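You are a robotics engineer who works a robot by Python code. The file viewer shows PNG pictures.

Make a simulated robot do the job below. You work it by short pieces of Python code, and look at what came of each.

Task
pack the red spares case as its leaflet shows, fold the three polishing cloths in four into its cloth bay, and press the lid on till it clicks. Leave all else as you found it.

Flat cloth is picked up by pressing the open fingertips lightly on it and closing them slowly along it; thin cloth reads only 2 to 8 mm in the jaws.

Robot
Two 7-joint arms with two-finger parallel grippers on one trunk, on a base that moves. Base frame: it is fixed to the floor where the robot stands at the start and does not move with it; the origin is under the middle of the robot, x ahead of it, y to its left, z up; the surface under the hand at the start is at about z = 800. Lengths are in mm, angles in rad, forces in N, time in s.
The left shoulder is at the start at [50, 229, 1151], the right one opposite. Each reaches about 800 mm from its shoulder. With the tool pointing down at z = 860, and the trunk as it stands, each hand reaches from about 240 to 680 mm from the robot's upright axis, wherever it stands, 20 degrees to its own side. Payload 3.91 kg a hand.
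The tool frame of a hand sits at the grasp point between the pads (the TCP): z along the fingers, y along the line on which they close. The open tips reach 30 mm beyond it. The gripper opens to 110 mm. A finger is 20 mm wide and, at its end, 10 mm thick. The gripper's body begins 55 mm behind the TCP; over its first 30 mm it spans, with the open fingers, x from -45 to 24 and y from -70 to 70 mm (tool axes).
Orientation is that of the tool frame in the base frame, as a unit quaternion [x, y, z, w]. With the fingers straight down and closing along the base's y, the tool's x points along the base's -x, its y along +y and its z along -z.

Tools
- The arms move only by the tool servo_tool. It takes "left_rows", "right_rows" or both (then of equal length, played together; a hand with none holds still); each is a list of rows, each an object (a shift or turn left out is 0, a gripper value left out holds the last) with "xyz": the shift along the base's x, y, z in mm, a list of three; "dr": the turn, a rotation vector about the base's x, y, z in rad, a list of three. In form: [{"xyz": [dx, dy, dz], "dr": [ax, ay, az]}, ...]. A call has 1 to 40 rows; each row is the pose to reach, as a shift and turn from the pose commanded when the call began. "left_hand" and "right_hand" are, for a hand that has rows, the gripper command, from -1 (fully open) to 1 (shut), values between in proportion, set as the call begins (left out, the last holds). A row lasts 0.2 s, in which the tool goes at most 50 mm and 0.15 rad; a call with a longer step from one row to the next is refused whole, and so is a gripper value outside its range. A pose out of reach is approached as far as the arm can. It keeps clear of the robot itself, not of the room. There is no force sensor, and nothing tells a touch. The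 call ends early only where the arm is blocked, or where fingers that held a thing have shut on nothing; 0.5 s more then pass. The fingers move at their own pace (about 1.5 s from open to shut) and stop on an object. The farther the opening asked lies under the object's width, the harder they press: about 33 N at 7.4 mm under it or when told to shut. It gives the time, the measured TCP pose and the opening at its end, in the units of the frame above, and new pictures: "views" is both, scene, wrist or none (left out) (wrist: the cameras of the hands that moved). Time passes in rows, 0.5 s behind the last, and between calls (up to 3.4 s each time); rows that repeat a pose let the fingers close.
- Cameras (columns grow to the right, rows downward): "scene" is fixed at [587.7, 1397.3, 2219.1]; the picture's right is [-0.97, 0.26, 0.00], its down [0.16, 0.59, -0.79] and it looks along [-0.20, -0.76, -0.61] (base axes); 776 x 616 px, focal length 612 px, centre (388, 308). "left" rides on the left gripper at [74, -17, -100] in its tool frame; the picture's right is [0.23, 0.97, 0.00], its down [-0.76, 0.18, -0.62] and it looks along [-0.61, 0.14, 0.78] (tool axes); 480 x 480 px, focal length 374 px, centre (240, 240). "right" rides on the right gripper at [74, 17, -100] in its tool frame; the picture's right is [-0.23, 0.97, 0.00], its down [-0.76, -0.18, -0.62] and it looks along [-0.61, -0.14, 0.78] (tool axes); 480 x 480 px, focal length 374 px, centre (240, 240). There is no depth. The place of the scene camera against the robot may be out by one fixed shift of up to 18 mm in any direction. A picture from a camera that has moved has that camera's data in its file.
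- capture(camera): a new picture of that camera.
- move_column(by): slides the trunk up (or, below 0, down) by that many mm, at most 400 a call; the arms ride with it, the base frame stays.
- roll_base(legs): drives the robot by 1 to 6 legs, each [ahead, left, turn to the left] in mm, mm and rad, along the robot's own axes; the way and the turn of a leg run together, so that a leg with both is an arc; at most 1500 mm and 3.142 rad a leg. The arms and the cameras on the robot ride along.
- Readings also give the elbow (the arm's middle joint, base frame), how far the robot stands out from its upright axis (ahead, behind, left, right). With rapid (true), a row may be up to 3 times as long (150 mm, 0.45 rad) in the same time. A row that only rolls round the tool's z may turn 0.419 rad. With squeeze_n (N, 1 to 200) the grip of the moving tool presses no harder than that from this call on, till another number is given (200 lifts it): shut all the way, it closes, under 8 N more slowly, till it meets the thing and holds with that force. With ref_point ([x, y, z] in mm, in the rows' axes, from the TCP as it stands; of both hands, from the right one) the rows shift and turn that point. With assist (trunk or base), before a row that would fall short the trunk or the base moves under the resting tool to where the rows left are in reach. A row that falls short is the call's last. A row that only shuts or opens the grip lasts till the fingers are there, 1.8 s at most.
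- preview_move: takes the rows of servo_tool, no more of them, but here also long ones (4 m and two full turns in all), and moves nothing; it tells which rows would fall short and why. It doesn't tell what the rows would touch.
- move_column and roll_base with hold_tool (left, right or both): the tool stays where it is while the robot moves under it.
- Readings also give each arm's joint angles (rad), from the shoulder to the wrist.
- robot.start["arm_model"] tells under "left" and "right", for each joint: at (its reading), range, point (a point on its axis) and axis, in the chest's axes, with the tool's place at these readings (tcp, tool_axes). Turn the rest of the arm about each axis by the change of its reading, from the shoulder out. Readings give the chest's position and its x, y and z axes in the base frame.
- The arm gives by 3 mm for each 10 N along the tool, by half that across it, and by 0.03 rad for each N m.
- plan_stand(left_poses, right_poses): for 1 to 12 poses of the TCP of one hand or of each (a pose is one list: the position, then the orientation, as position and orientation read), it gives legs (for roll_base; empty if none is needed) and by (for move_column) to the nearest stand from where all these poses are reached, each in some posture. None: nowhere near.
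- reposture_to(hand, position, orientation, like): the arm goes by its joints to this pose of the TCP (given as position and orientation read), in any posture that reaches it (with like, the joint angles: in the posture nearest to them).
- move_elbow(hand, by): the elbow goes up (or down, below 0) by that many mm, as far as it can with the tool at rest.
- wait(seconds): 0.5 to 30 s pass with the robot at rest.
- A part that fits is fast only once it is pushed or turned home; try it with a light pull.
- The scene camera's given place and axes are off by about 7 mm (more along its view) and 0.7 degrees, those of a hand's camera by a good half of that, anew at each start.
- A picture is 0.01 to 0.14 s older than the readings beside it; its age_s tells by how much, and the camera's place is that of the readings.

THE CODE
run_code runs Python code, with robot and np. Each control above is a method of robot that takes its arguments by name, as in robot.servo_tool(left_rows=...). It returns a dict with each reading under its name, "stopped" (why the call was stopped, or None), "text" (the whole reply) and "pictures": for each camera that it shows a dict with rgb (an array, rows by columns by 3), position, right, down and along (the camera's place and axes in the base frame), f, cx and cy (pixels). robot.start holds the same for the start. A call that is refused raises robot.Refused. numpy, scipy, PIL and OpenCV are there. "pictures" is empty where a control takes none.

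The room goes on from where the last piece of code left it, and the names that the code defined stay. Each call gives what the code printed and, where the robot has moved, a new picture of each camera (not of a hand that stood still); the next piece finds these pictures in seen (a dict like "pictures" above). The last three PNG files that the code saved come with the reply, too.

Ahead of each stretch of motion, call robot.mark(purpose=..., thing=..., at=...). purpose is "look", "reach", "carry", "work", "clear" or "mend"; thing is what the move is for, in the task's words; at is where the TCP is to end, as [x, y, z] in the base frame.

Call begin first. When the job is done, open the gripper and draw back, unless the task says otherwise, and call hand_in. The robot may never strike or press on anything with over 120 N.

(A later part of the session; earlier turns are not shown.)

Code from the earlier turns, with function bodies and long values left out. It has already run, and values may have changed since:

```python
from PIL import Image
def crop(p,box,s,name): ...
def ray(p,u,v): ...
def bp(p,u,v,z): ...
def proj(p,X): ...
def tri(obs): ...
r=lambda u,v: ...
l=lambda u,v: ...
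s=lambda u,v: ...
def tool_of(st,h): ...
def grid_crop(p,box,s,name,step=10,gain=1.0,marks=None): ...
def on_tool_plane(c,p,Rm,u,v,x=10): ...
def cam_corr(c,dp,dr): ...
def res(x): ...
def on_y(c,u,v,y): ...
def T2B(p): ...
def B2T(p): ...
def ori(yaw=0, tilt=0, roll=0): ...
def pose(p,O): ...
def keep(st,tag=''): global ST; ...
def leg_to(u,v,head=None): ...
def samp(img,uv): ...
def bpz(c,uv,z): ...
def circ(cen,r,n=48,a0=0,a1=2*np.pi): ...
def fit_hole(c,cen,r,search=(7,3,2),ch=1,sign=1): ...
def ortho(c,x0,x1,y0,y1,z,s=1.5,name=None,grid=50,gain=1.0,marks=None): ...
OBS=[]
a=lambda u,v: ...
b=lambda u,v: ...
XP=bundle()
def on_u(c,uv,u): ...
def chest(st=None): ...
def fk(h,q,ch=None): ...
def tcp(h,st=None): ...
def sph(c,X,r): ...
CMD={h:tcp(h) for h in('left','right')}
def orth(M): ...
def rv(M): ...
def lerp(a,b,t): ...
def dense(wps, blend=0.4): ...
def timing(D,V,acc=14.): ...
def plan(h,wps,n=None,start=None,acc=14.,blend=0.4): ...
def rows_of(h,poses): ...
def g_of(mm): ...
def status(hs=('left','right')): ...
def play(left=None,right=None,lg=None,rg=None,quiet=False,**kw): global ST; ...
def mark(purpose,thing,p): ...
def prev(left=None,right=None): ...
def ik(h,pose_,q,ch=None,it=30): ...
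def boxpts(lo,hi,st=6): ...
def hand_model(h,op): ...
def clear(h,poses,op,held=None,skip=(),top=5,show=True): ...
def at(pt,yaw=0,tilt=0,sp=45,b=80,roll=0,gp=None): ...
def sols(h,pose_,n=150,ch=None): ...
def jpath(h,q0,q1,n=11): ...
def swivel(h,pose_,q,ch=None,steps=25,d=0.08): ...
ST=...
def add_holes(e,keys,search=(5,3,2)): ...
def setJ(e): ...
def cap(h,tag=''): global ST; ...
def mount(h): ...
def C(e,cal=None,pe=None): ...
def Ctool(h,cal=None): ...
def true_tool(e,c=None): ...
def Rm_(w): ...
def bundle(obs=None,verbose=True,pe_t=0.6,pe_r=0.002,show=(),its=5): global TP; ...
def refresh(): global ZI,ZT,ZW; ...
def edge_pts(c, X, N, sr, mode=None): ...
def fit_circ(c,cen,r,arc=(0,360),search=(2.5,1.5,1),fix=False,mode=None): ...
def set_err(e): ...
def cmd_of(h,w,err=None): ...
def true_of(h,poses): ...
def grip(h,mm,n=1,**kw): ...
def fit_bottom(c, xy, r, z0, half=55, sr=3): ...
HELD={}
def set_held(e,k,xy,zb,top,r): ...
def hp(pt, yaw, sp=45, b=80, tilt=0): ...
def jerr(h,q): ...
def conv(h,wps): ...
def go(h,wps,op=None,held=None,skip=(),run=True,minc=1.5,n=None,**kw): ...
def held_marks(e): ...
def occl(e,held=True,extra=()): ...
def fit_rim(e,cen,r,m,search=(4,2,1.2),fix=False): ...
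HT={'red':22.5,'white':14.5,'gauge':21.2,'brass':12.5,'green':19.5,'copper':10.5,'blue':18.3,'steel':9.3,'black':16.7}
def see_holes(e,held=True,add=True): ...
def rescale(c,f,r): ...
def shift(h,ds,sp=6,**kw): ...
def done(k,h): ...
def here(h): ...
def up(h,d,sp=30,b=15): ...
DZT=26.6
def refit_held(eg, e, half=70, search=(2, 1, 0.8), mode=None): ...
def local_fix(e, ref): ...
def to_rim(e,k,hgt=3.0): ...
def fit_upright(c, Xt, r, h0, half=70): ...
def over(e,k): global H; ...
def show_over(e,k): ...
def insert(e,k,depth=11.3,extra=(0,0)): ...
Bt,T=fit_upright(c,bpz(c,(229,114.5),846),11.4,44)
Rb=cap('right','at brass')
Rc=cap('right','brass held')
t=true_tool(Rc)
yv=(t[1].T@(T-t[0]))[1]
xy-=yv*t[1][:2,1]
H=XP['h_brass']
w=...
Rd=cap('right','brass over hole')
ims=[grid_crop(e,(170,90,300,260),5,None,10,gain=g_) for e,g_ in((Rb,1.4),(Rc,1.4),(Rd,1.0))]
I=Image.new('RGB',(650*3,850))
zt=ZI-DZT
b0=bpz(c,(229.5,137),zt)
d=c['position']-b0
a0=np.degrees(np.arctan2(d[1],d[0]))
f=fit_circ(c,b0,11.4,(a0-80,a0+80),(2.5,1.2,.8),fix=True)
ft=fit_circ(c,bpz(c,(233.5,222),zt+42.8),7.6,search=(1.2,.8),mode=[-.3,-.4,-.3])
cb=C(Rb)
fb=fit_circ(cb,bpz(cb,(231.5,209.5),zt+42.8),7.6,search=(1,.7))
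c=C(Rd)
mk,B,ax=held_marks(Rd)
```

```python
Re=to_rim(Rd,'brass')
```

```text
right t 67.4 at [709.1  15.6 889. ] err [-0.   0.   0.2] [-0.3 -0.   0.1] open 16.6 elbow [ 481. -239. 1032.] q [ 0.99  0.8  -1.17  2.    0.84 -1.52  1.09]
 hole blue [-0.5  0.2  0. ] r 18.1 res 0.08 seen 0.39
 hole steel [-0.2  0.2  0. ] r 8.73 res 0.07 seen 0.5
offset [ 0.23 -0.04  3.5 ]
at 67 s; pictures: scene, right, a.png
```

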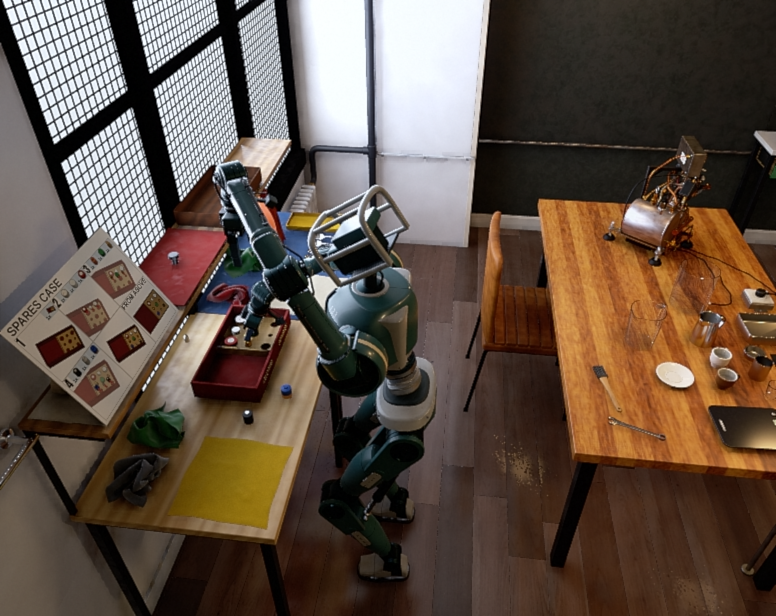

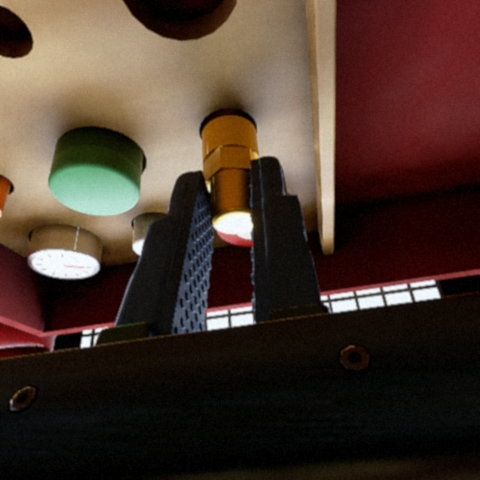

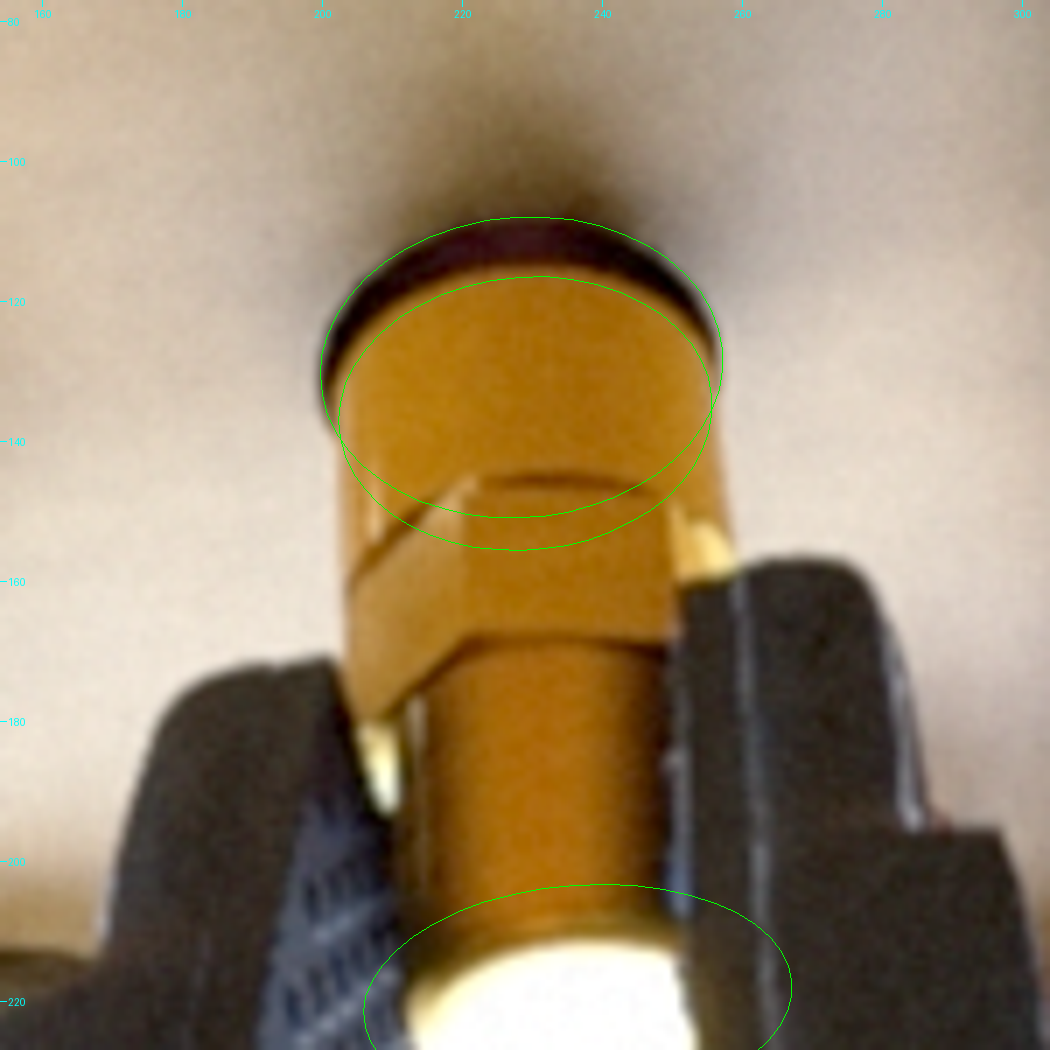

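```python
Rf=insert(Re,'brass',11.3,extra=(0.4,0))
```

```text
right t 68.8 at [709.8  15.5 873.7] err [ 0.6  0.1 -0.4] [-0.3 -0.   0.1] open 16.6 elbow [ 478. -239. 1027.] q [ 0.96  0.8  -1.18  1.98  0.8  -1.49  1.09]
 hole blue [ 0.1 -0.2  0. ] r 17.82 res 0.07 seen 0.53
 hole steel [-0.1 -0.5  0. ] r 9.16 res 0.11 seen 0.35
offset [  0.69  -0.28 -11.67]
at 69 s; pictures: scene, right, a.png
```

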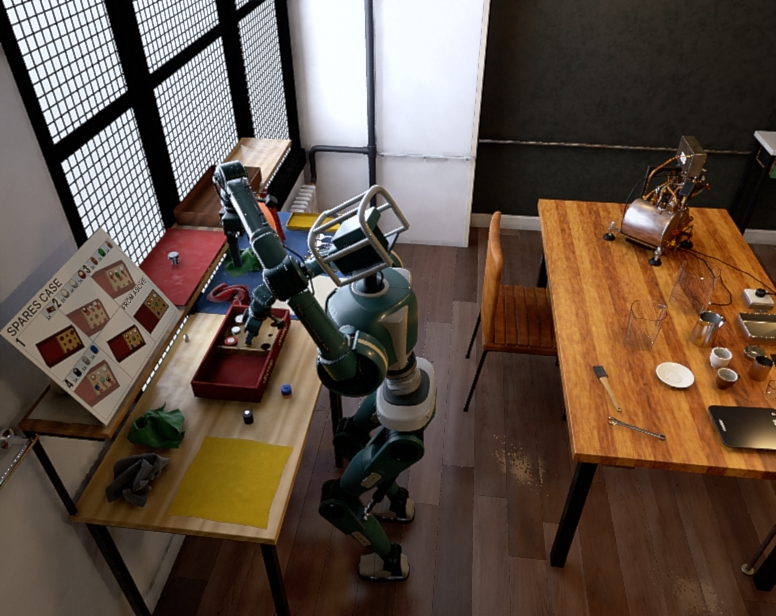

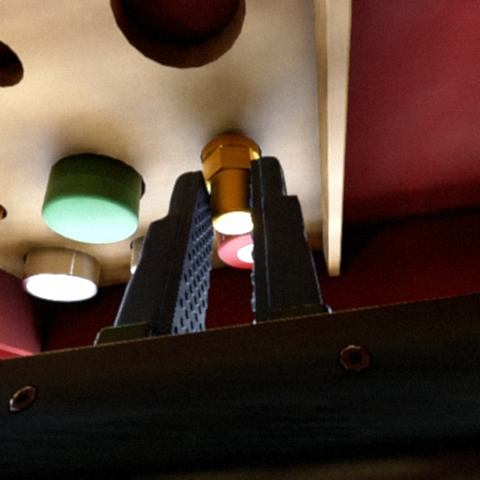

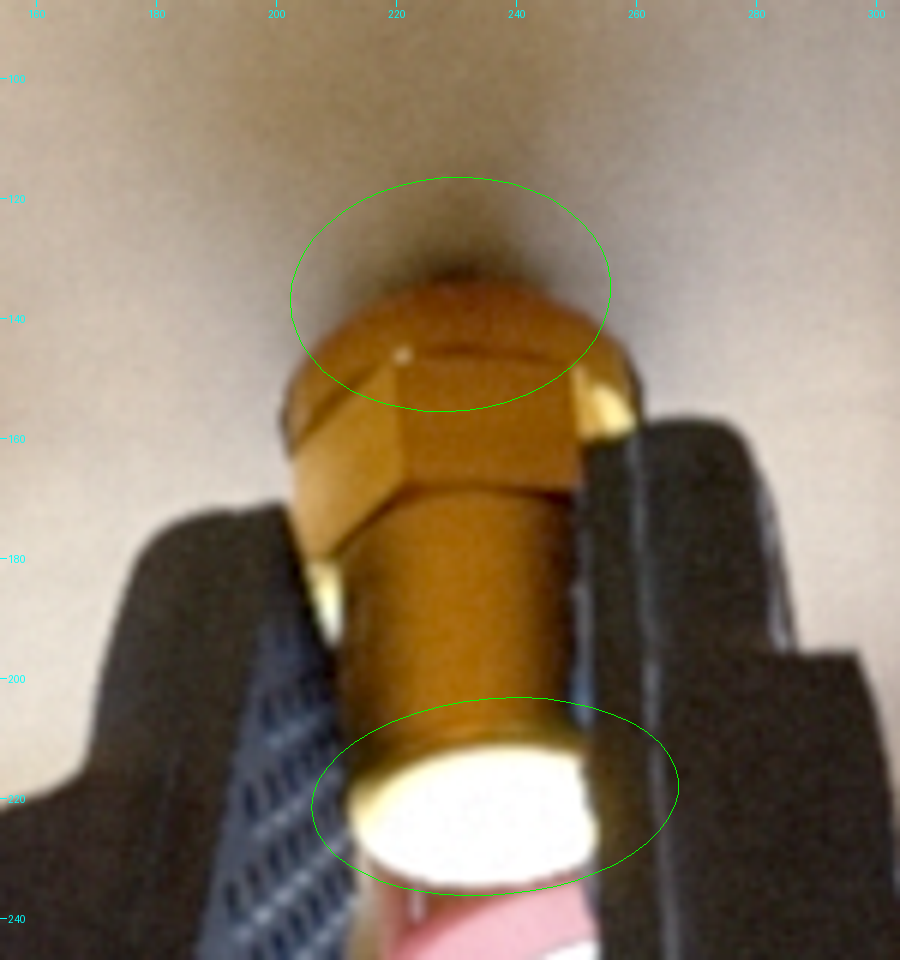

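```python
mark('clear','the brass spare',CMD['right'][0])
grip('right',30); done('brass',43); set_err(Rf)
X_=XP['black']
w=[up('right',[-4,0,32],28,15),at([690,130,915],20,12,45,40),at(X_+[0,0,58],42,1,35)]
go('right',w,op=40,skip=['brass'],run=False)
prev(right=plan('right',w+[at(X_+[0,0,-10],42,1)]))
mark('reach','the black spare',X_)
go('right',w,op=40,skip=['brass'])
Ra=cap('right','pre black'); c=C(Ra)
grid_crop(c,(160,50,310,200),7,'a.png',10,gain=1.5,marks=[proj(c,circ([*X_[:2],z],r_)) for z,r_ in((ZI-DZT,15.7),(X_[2],6))])
```

```text
right t 69.4 at [710.   15.4 873.8] err [ 0.8 -0.1 -0.3] [0.1 0.1 0.2] open 29.5 elbow [ 477. -239. 1027.] q [ 0.96  0.8  -1.18  1.98  0.81 -1.48  1.09]
12 rows; clear: finger-div 14@0, finger-green 17@0, finger-wL 23@8, finger-insert 27@0, finger-wF 28@7
every row is in reach
every row is in reach
12 rows; clear: finger-div 14@0, finger-green 17@0, finger-wL 23@8, finger-insert 27@0, finger-wF 28@7
right t 72.3 at [629.2 329.  916.8] err [ 0.   0.4 -0.3] [-0.1  0.  -0.1] open 39.6 elbow [ 571.   36. 1051.] q [ 1.22 -0.15 -1.32  1.38  1.14 -1.77  0.72]
at 72 s; pictures: scene, right, a.png
```

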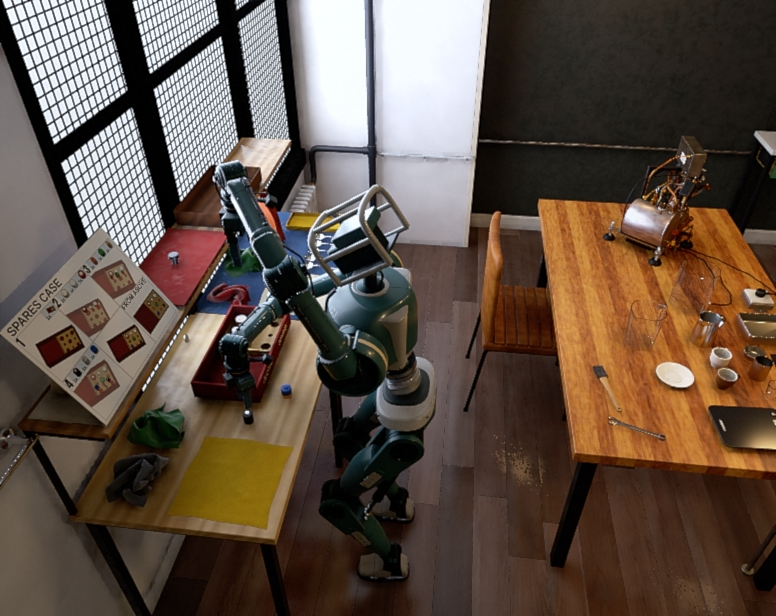

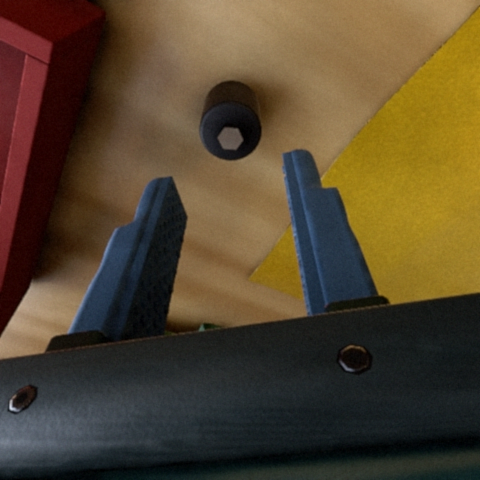

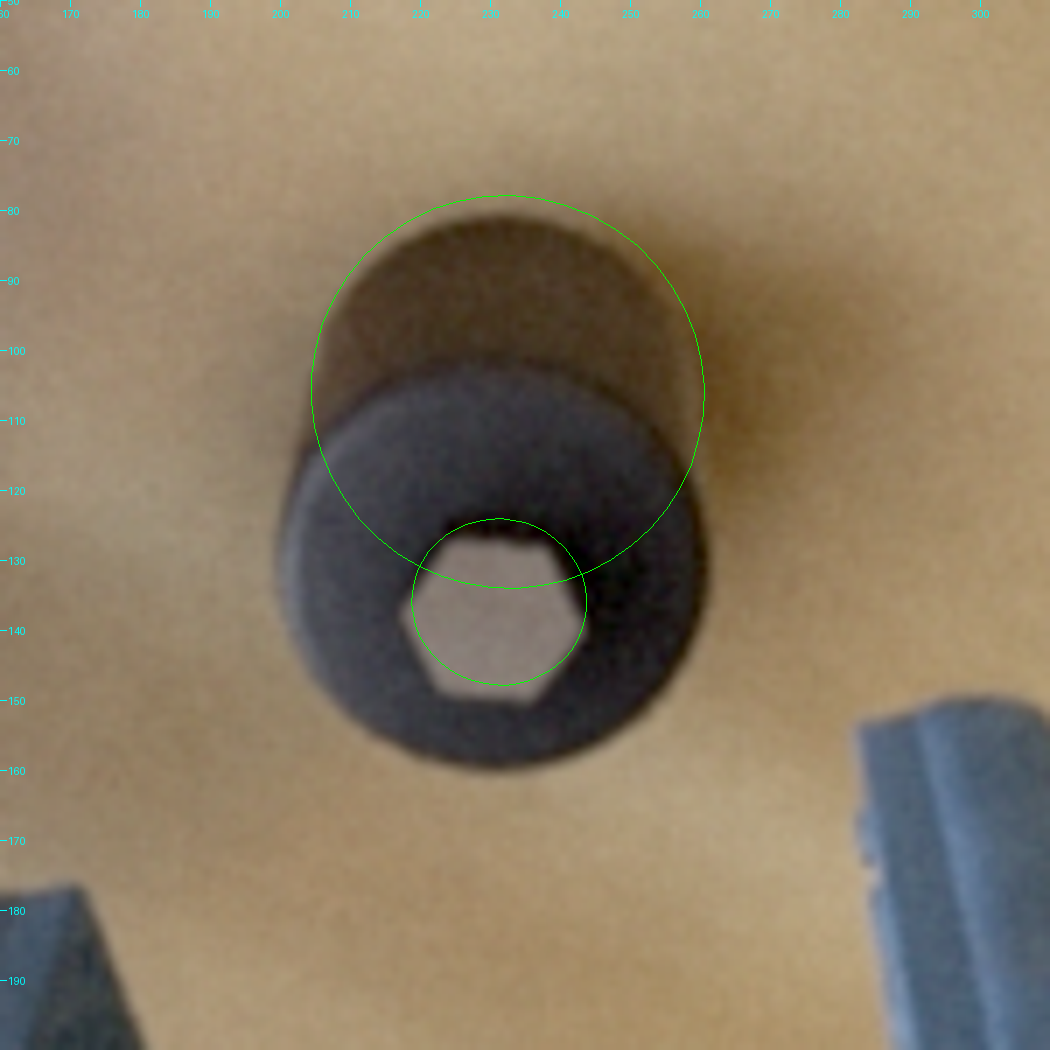

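```python
hexc=np.array([230.4,138.4]); OBS.append((Ra,'black',hexc,0.4))
Bt,T=fit_upright(c,bpz(c,hexc,841),15.5,39)
set_err(Ra); gp=np.r_[Bt[:2],Bt[2]+28]
go('right',[at(gp+[0,0,28],42,1,25),at(gp,42,1,15)],op=46,skip=['black'])
Rb=cap('right','at black'); c=C(Rb); Bt2,T2=fit_upright(c,T,15.5,39)
t=true_tool(Rb); d_=t[1].T@(Bt2-t[0]); print('in tool',d_); assert abs(d_[1])<2.5 and abs(d_[0])<4
grip('right',0,squeeze_n=20)
Rc=cap('right','black held'); c=C(Rc); r_=(ST['right_opening']+1.5)/2
Bt,T=fit_upright(c,T,r_,39)
set_held(Rc,'black',Bt[:2],Bt[2],Bt[2]+32,r_); set_err(Rc)
grid_crop(c,(150,100,320,270),6,'a.png',10,gain=1.5,marks=held_marks(Rc)[0])
```

```text
bottom (array([628.8040294 , 331.46322174, 802.02854006]), 15.5, 0.09, 60) top [628.85 331.37 840.15] h 38.1
5 rows; clear: finger-table 19@4, body-wL 32@4, finger-wL 40@4, body-wF 43@4, finger-wF 46@4
right t 73.6 at [631.7 328.2 847.4] err [-0.  -0.1 -0.6] [ 0.1 -0.   0.1] open 45.7 elbow [ 560.   33. 1023.] q [ 1.13 -0.13 -1.42  1.31  1.08 -1.63  0.67]
bottom (array([629.04269008, 331.11178895, 802.02854006]), 15.5, 0.08, 60) top [628.9  331.4  840.08] h 38.0
in tool [ 0.61007858 -0.18823951 44.40045819]
right t 74.6 at [631.7 328.1 847.9] err [ 0.  -0.1 -0.1] [ 0.1 -0.   0.1] open 29.9 elbow [ 560.   34. 1024.] q [ 1.13 -0.13 -1.42  1.31  1.08 -1.63  0.67]
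bottom (array([629.18089518, 331.27417074, 802.02854006]), 15.7, 0.05, 60) top [629.07 331.49 839.81] h 37.8
held black bottom in tool [ 0.37 -0.16 44.94] h 32.0
at 75 s; pictures: scene, right, a.png
```

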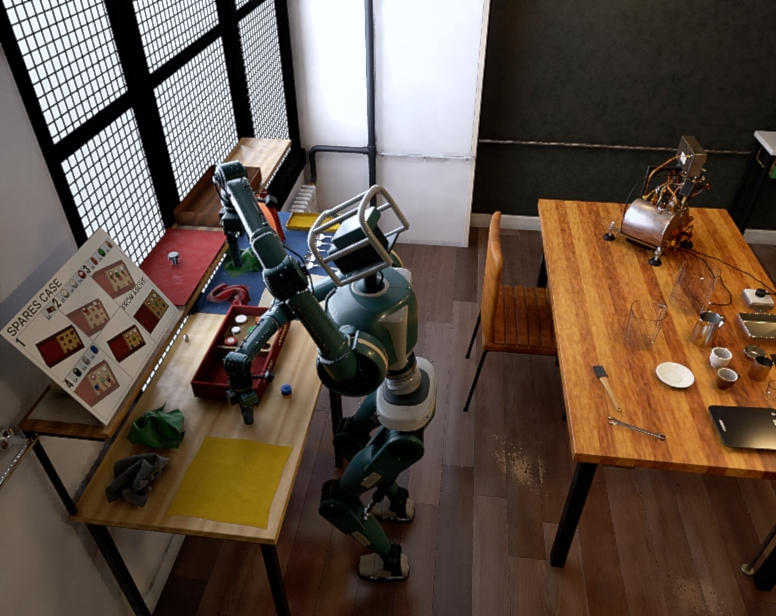

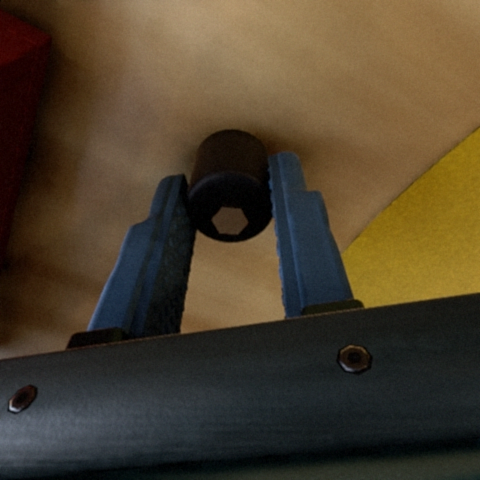

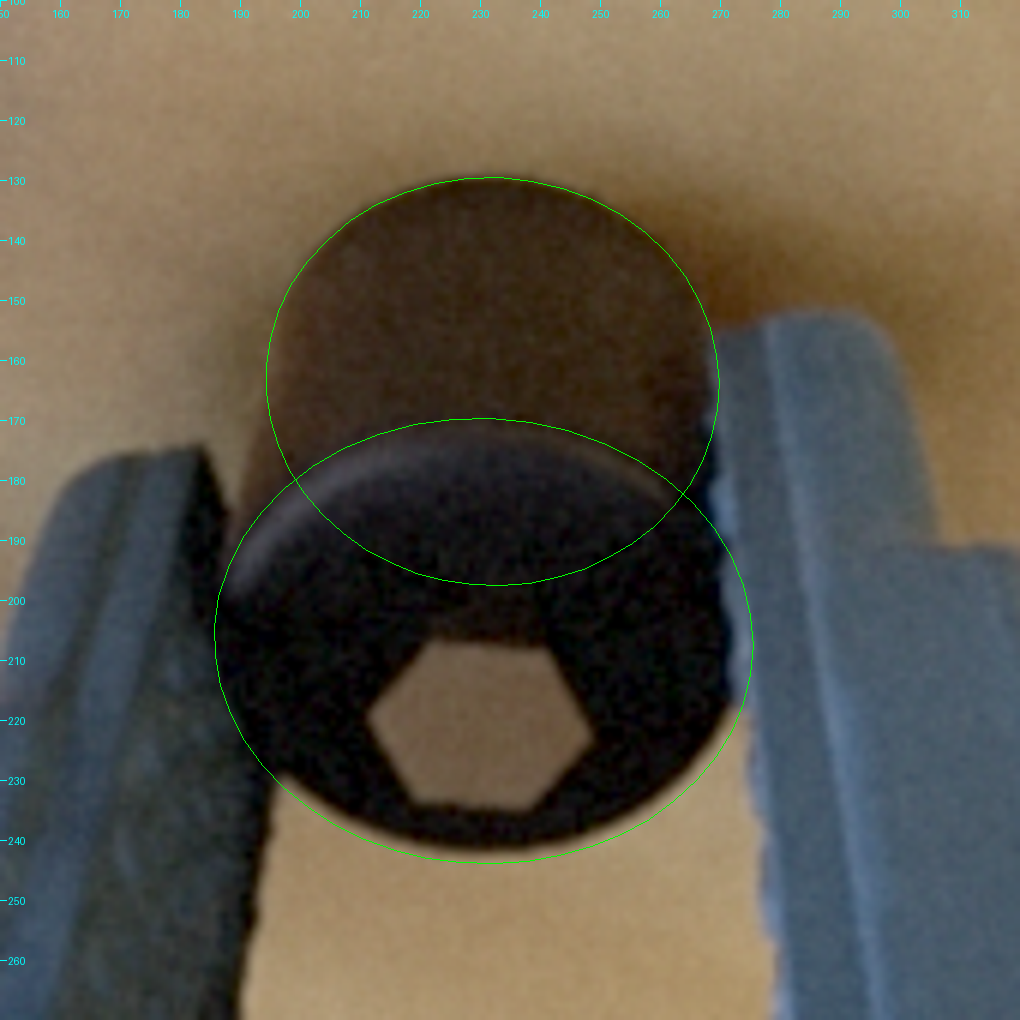

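```python
HELD['B'][0]+=0.35
xy=Bt[:2]; H=XP['h_black']
w=[hp([xy[0]+2,xy[1]-2,838],42,35,20),hp([xy[0]+10,xy[1]-30,895],42,45,30),hp([H[0]+2,H[1]+35,892],42,45,30),hp(H+[0,1,44],42,30,15),hp(H+[0,0,26],42,20)]
mark('carry','the black spare',hp(H+[0,0,-10],42)[0])
go('right',w,held=HELD['pts'],skip=['black','table'],run=False)
go('right',w,held=HELD['pts'],skip=['black','table'],minc=4)
Rd=cap('right','black over hole')
over(Rd,'black'); show_over(Rd,'black')
```

```text
15 rows; clear: finger-wR 11@14, finger-wF 15@14, held-wR 20@14, held-wF 23@13, held-wL 25@4
every row is in reach
15 rows; clear: finger-wR 11@14, finger-wF 15@14, held-wR 20@14, held-wF 23@13, held-wL 25@4
right t 78.1 at [ 661.7 -102.3  901.2] err [-0.1 -0.1 -0.5] [-0.1  0.2  0. ] open 29.9 elbow [ 431. -298. 1095.] q [ 1.16  1.11 -1.26  1.9   1.38 -1.56  0.05]
 hole blue [-0.1 -0.7  0. ] r 17.41 res 0.09 seen 0.57
 hole steel [-0.3 -0.3  0. ] r 8.38 res 0.08 seen 0.59
 hole black [-0.3 -0.5  0. ] r 15.96 res 0.06 seen 0.49
chi2 97.4 235 tip [ 9.5  0.9 27.7]
h_black [661.2 -98.5 828.5] 0.3
offset [-0.3  -0.2  25.78] [0.004 0.005 1.   ]
at 78 s; pictures: scene, right, a.png
```

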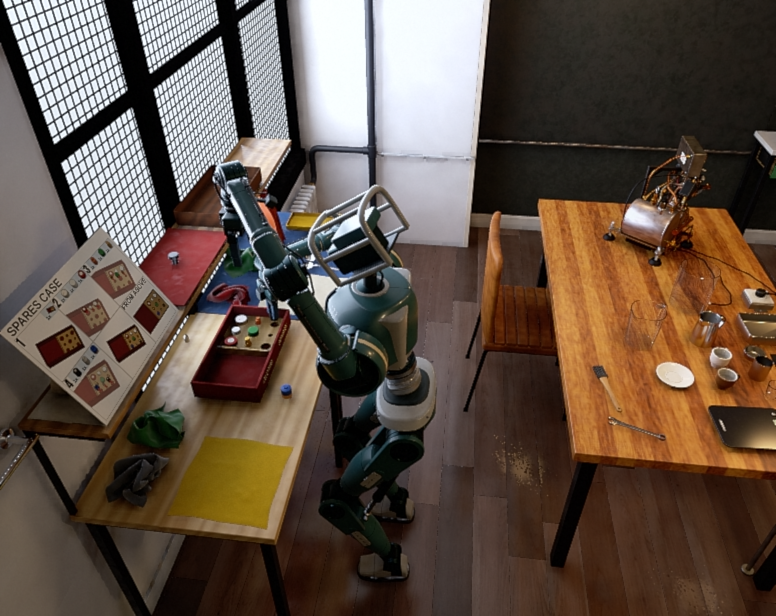

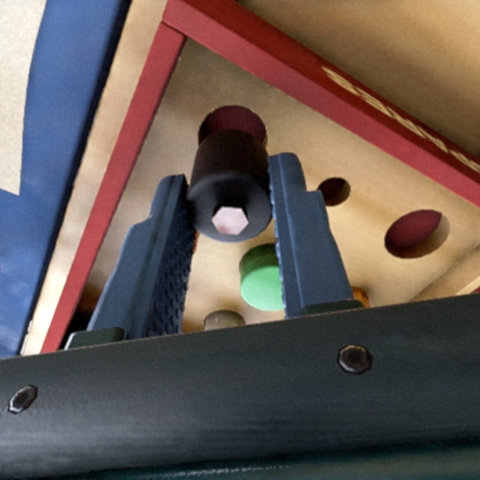

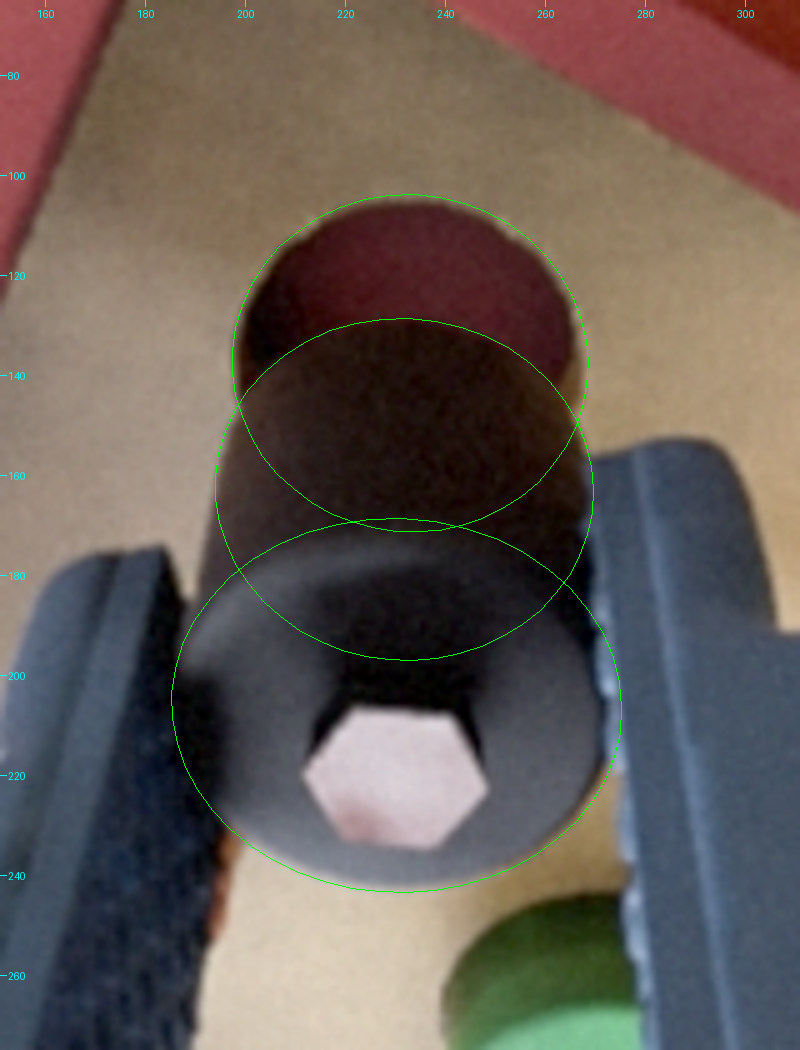

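```python
HT.update(black=16.45,steel=8.8,blue=17.85)
Re=to_rim(Rd,'black')
```

```text
right t 79.0 at [ 662.4 -101.9  878.5] err [ 0.3  0.1 -0.5] [-0.3  0.2 -0. ] open 29.9 elbow [ 430. -297. 1088.] q [ 1.12  1.1  -1.28  1.88  1.34 -1.51  0.04]
 hole blue [0.5 0.1 0. ] r 17.65 res 0.09 seen 0.52
 hole steel [0.2 0.1 0. ] r 8.42 res 0.06 seen 0.57
offset [ 0.03 -0.    3.16]
at 79 s; pictures: scene, right, a.png
```

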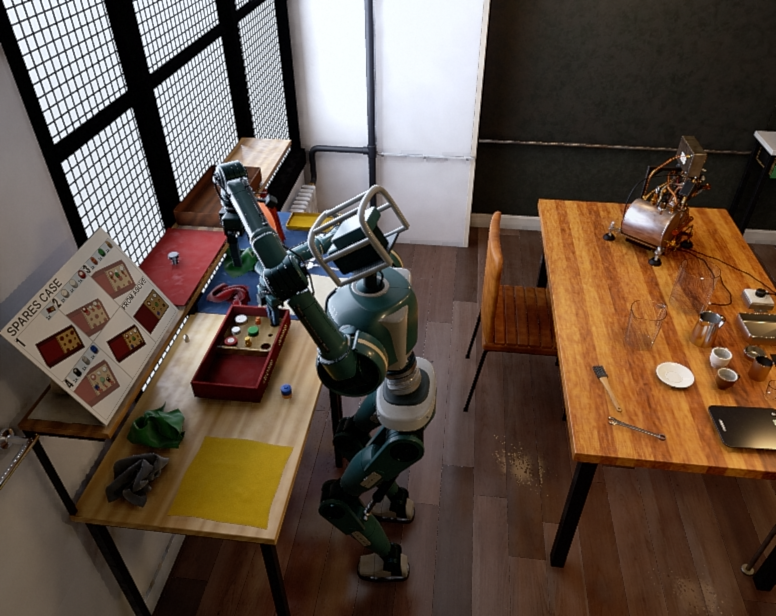

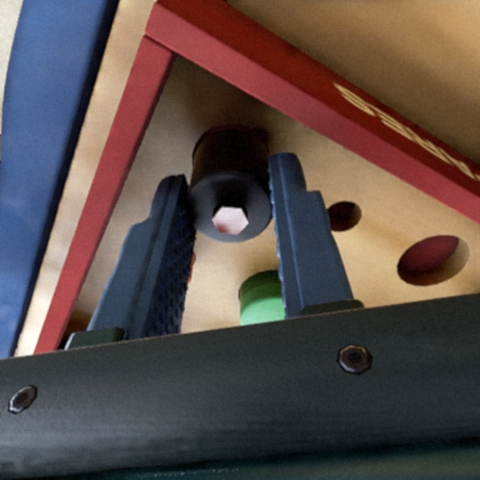

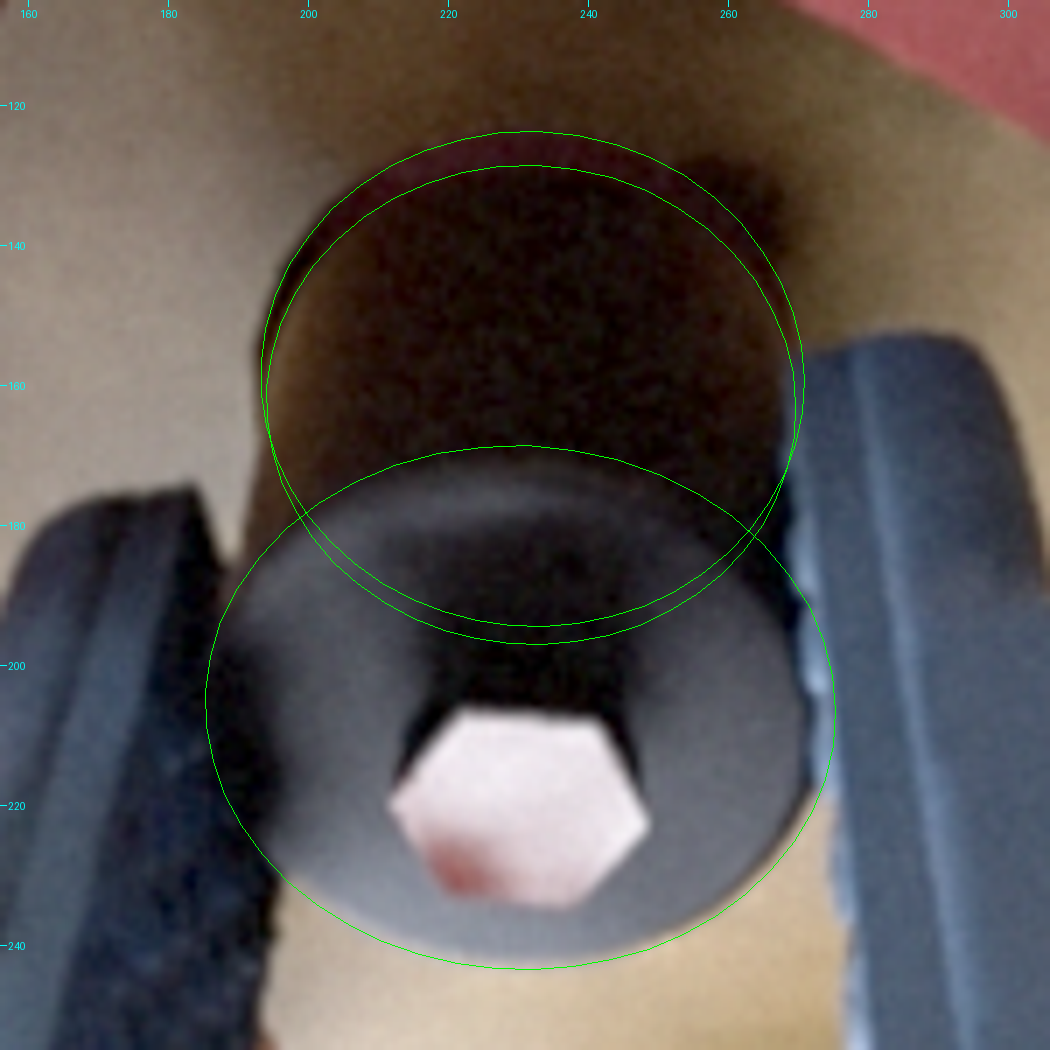

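```python
Rf=insert(Re,'black',11.2,extra=(0.2,-0.25))
```

```text
right t 80.4 at [ 662.7 -102.1  863.7] err [ 0.4  0.2 -0.7] [-0.3  0.2 -0. ] open 29.9 elbow [ 430. -295. 1083.] q [ 1.09  1.09 -1.29  1.87  1.32 -1.48  0.04]
 hole blue [0.2 0.3 0. ] r 17.83 res 0.07 seen 0.4
 hole steel [-0. -0.  0.] r 8.55 res 0.07 seen 0.57
offset [  0.32  -0.17 -11.65]
at 80 s; pictures: scene, right, a.png
```

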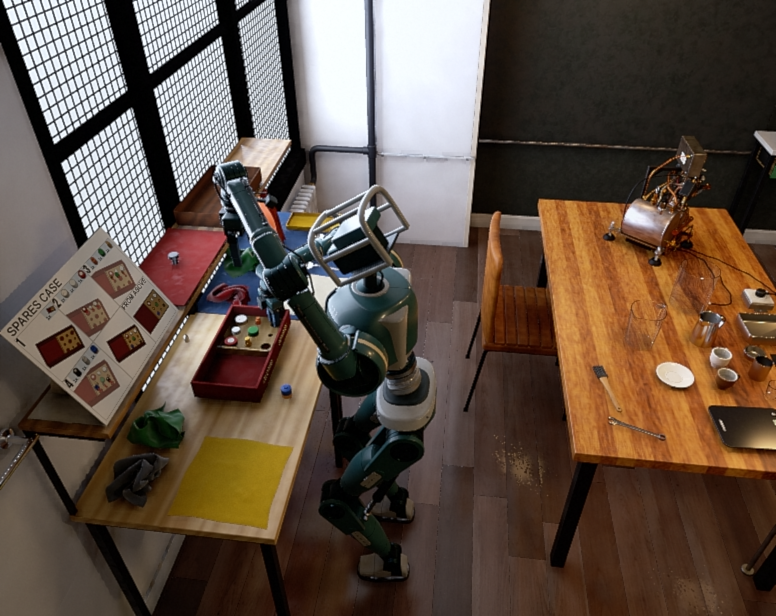

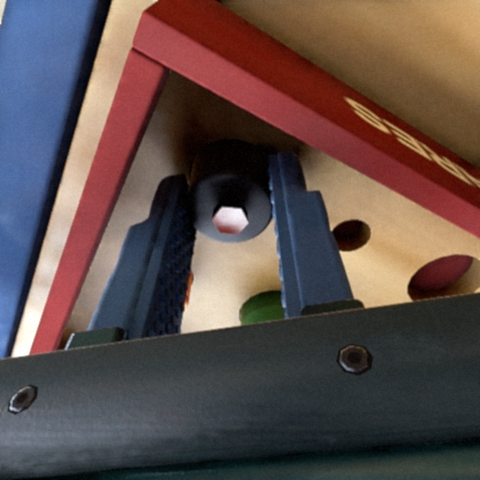

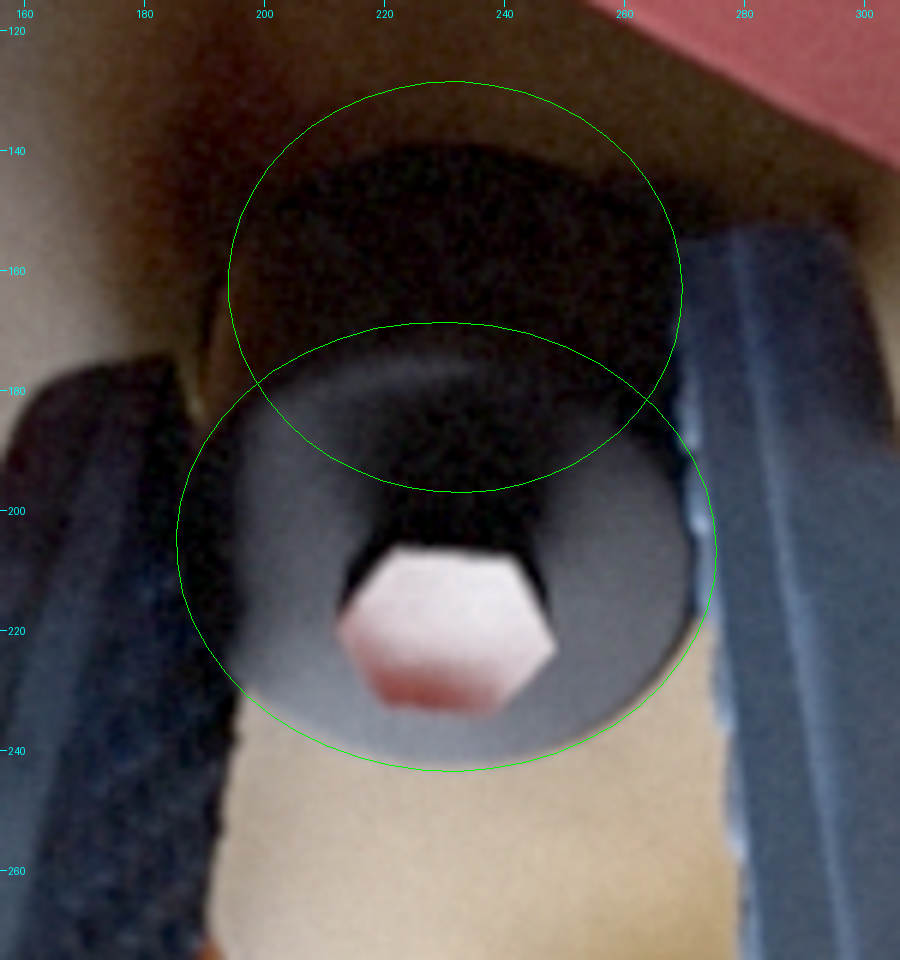

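```python
mark('clear','the black spare',CMD['right'][0])
grip('right',36); done('black',38); set_err(Rf)
X_=XP['steel']; print(X_)
w=[up('right',[0,1,36],28,15),at([700,-80,905],25,12,45,40),at([830,-30,903],5,30,45,40),at(X_+[-16,0,52],2,29,35)]
mark('reach','the steel spare',X_)
go('right',w,op=34,skip=['black'],minc=4)
Ra=cap('right','pre steel'); c=C(Ra)
grid_crop(c,(170,20,290,160),8,'a.png',10,gain=1.0,marks=[proj(c,circ([*X_[:2],z],r_)) for z,r_ in((ZI-DZT,7.8),(X_[2],4.5))])
```

```text
right t 81.0 at [ 662.8 -102.1  863.7] err [ 0.5  0.1 -0.7] [-0.3  0.2 -0. ] open 36.0 elbow [ 430. -295. 1083.] q [ 1.09  1.09 -1.29  1.87  1.32 -1.48  0.04]
[953.94489971  -0.56852833 834.53183339]
12 rows; clear: finger-wR 9@0, finger-wF 13@0, finger-wB 18@7, wrist-shelf 18@8, finger-insert 19@0
right t 83.8 at [930.6  -5.5 903.9] err [ 0.1  0.3 -0.6] [-0.  -0.   0.1] open 33.1 elbow [ 564. -134. 1068.] q [ 1.25  0.41 -1.19  0.96  0.95 -1.14  0.52]
at 84 s; pictures: scene, right, a.png
```

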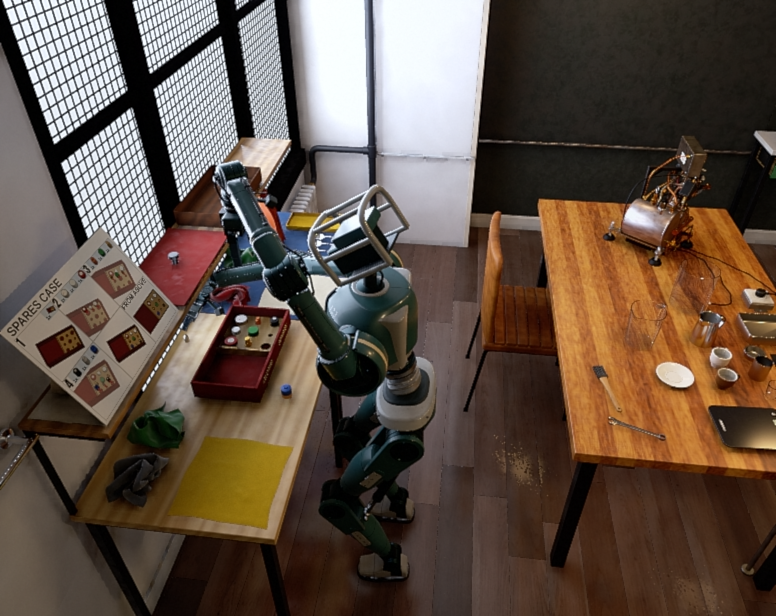

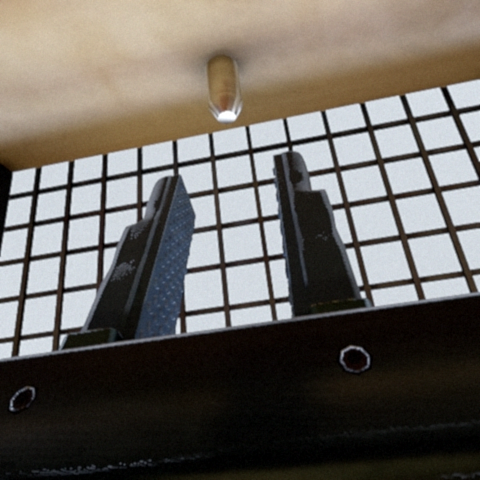

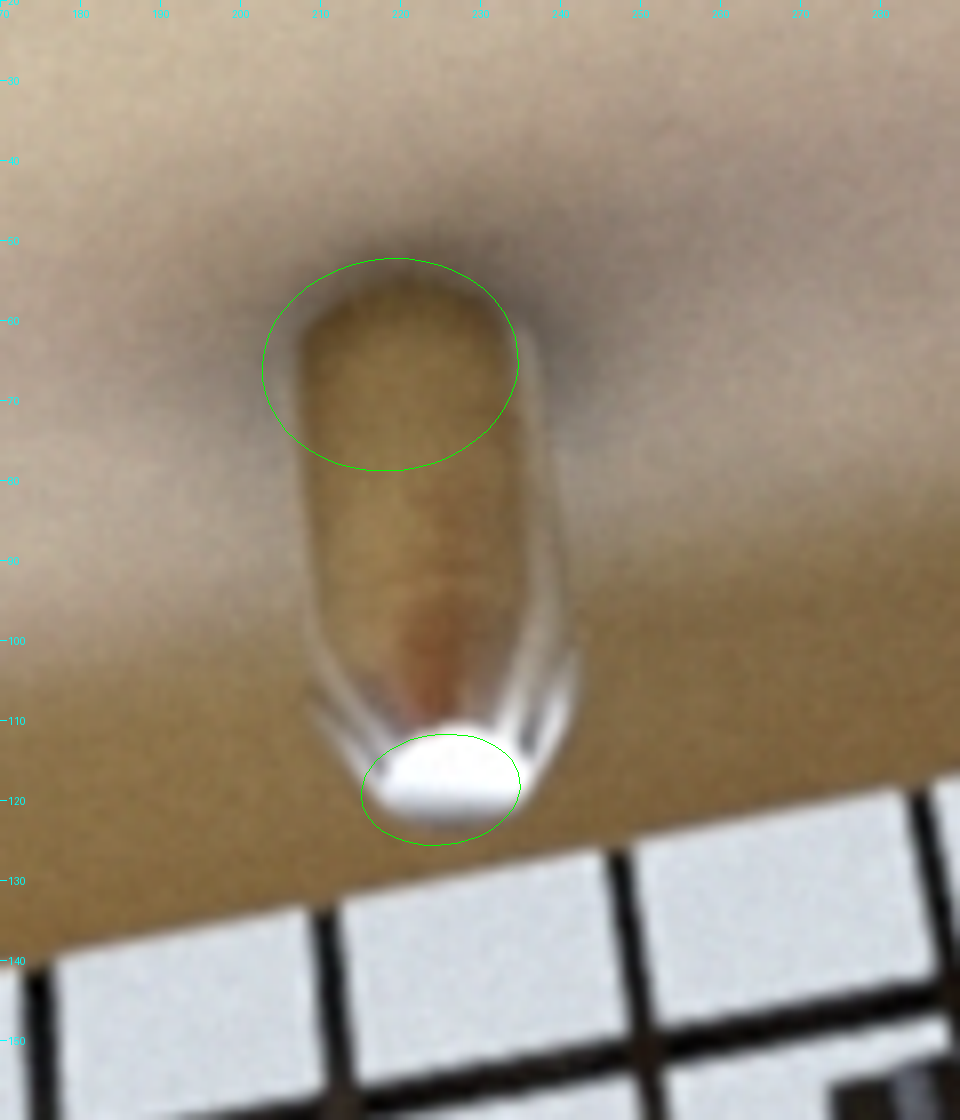

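```python
Bt=bpz(c,(221.0,68.0),ZI-DZT); T=bpz(c,(226.5,117),ZI-DZT+30); print(Bt,T)
set_err(Ra); gp=np.r_[(Bt[:2]+T[:2])/2,Bt[2]+24]
go('right',[at(gp+[-4,0,30],2,25,25),at(gp,2,22.5,15)],op=30,skip=['steel'])
Rb=cap('right','at steel'); c=C(Rb)
grid_crop(c,(180,110,290,250),8,'a.png',10,gain=1.0,marks=[proj(c,circ([*gp[:2],z],r_)) for z,r_ in((ZI-DZT,7.9),(ZI-DZT+23,7.9),(ZI-DZT+30,4.5))])
```

```text
[955.31675576   0.21656403 801.8823428 ] [955.91208244  -0.0688388  831.8823428 ]
5 rows; clear: finger-table 13@4, cam-wB 15@4, wrist-shelf 34@0, cam-red 48@4, cam-div 55@4
right t 85.3 at [949.6  -5.3 844. ] err [-0.2  0.3 -0.5] [0.2 0.  0.1] open 29.9 elbow [ 583.  -48. 1071.] q [ 1.28  0.12 -1.15  0.34  1.04 -1.04  0.2 ]
at 85 s; pictures: scene, right, a.png
```

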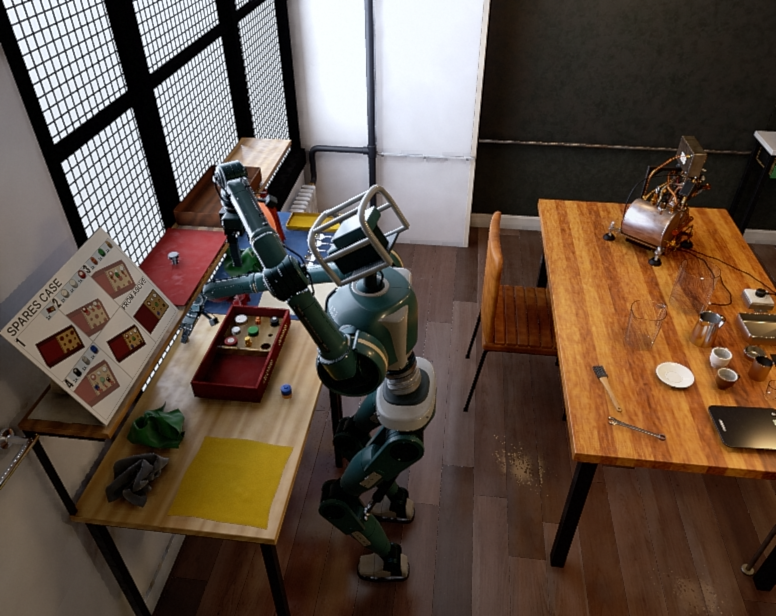

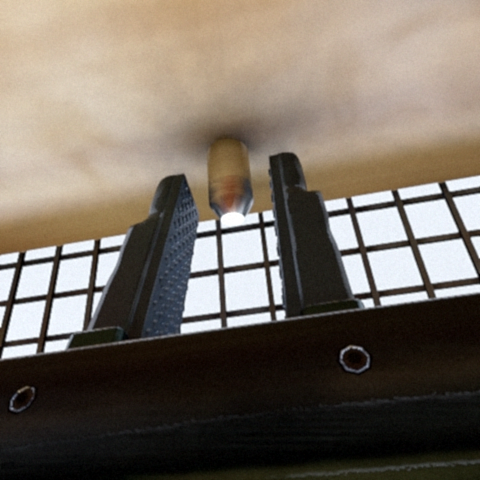

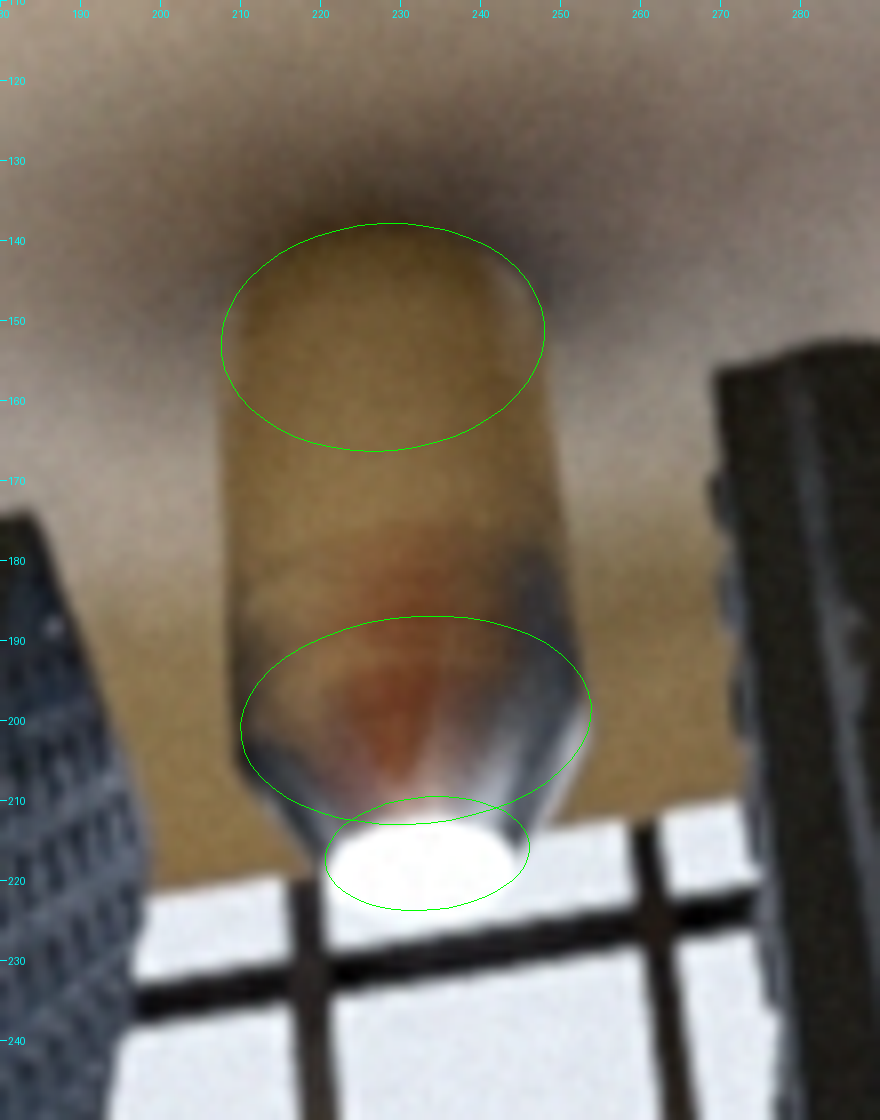

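```python
grip('right',0,squeeze_n=20)
Rc=cap('right','steel held'); c=C(Rc); t=true_tool(Rc)
xy=gp[:2].copy(); yv=(t[1].T@(gp-t[0]))[1]; xy-=yv*t[1][:2,1]
set_held(Rc,'steel',xy,ZI-DZT,ZI-DZT+23.5,8.0); set_err(Rc)
grid_crop(c,(180,110,290,250),7,'a.png',10,gain=1.0,marks=held_marks(Rc)[0])
H=XP['h_steel']
w=[hp([xy[0]-2,xy[1],826],2,30,15,tilt=2),hp([xy[0]-35,xy[1]-2,889],0,42,30,tilt=13),hp([800,-15,892],-20,45,40,tilt=8),hp([H[0]+12,H[1],888],-70,42,25,tilt=0),hp(H+[0,0,20],-78,25)]
go('right',w,held=HELD['pts'],skip=['steel','table'],run=False);
```

```text
right t 86.4 at [949.6  -6.2 844.4] err [-0.2 -0.6 -0.1] [ 0.1  0.1 -0.1] open 14.8 elbow [ 583.  -49. 1071.] q [ 1.28  0.13 -1.15  0.35  1.03 -1.04  0.2 ]
held steel bottom in tool [ 8.89  0.01 39.73] h 23.5
16 rows; clear: wrist-shelf 10@3, finger-wF 20@15, held-insert 20@15, held-wB 22@5, cam-wB 26@0
every row is in reach
at 86 s; pictures: scene, right, a.png
```

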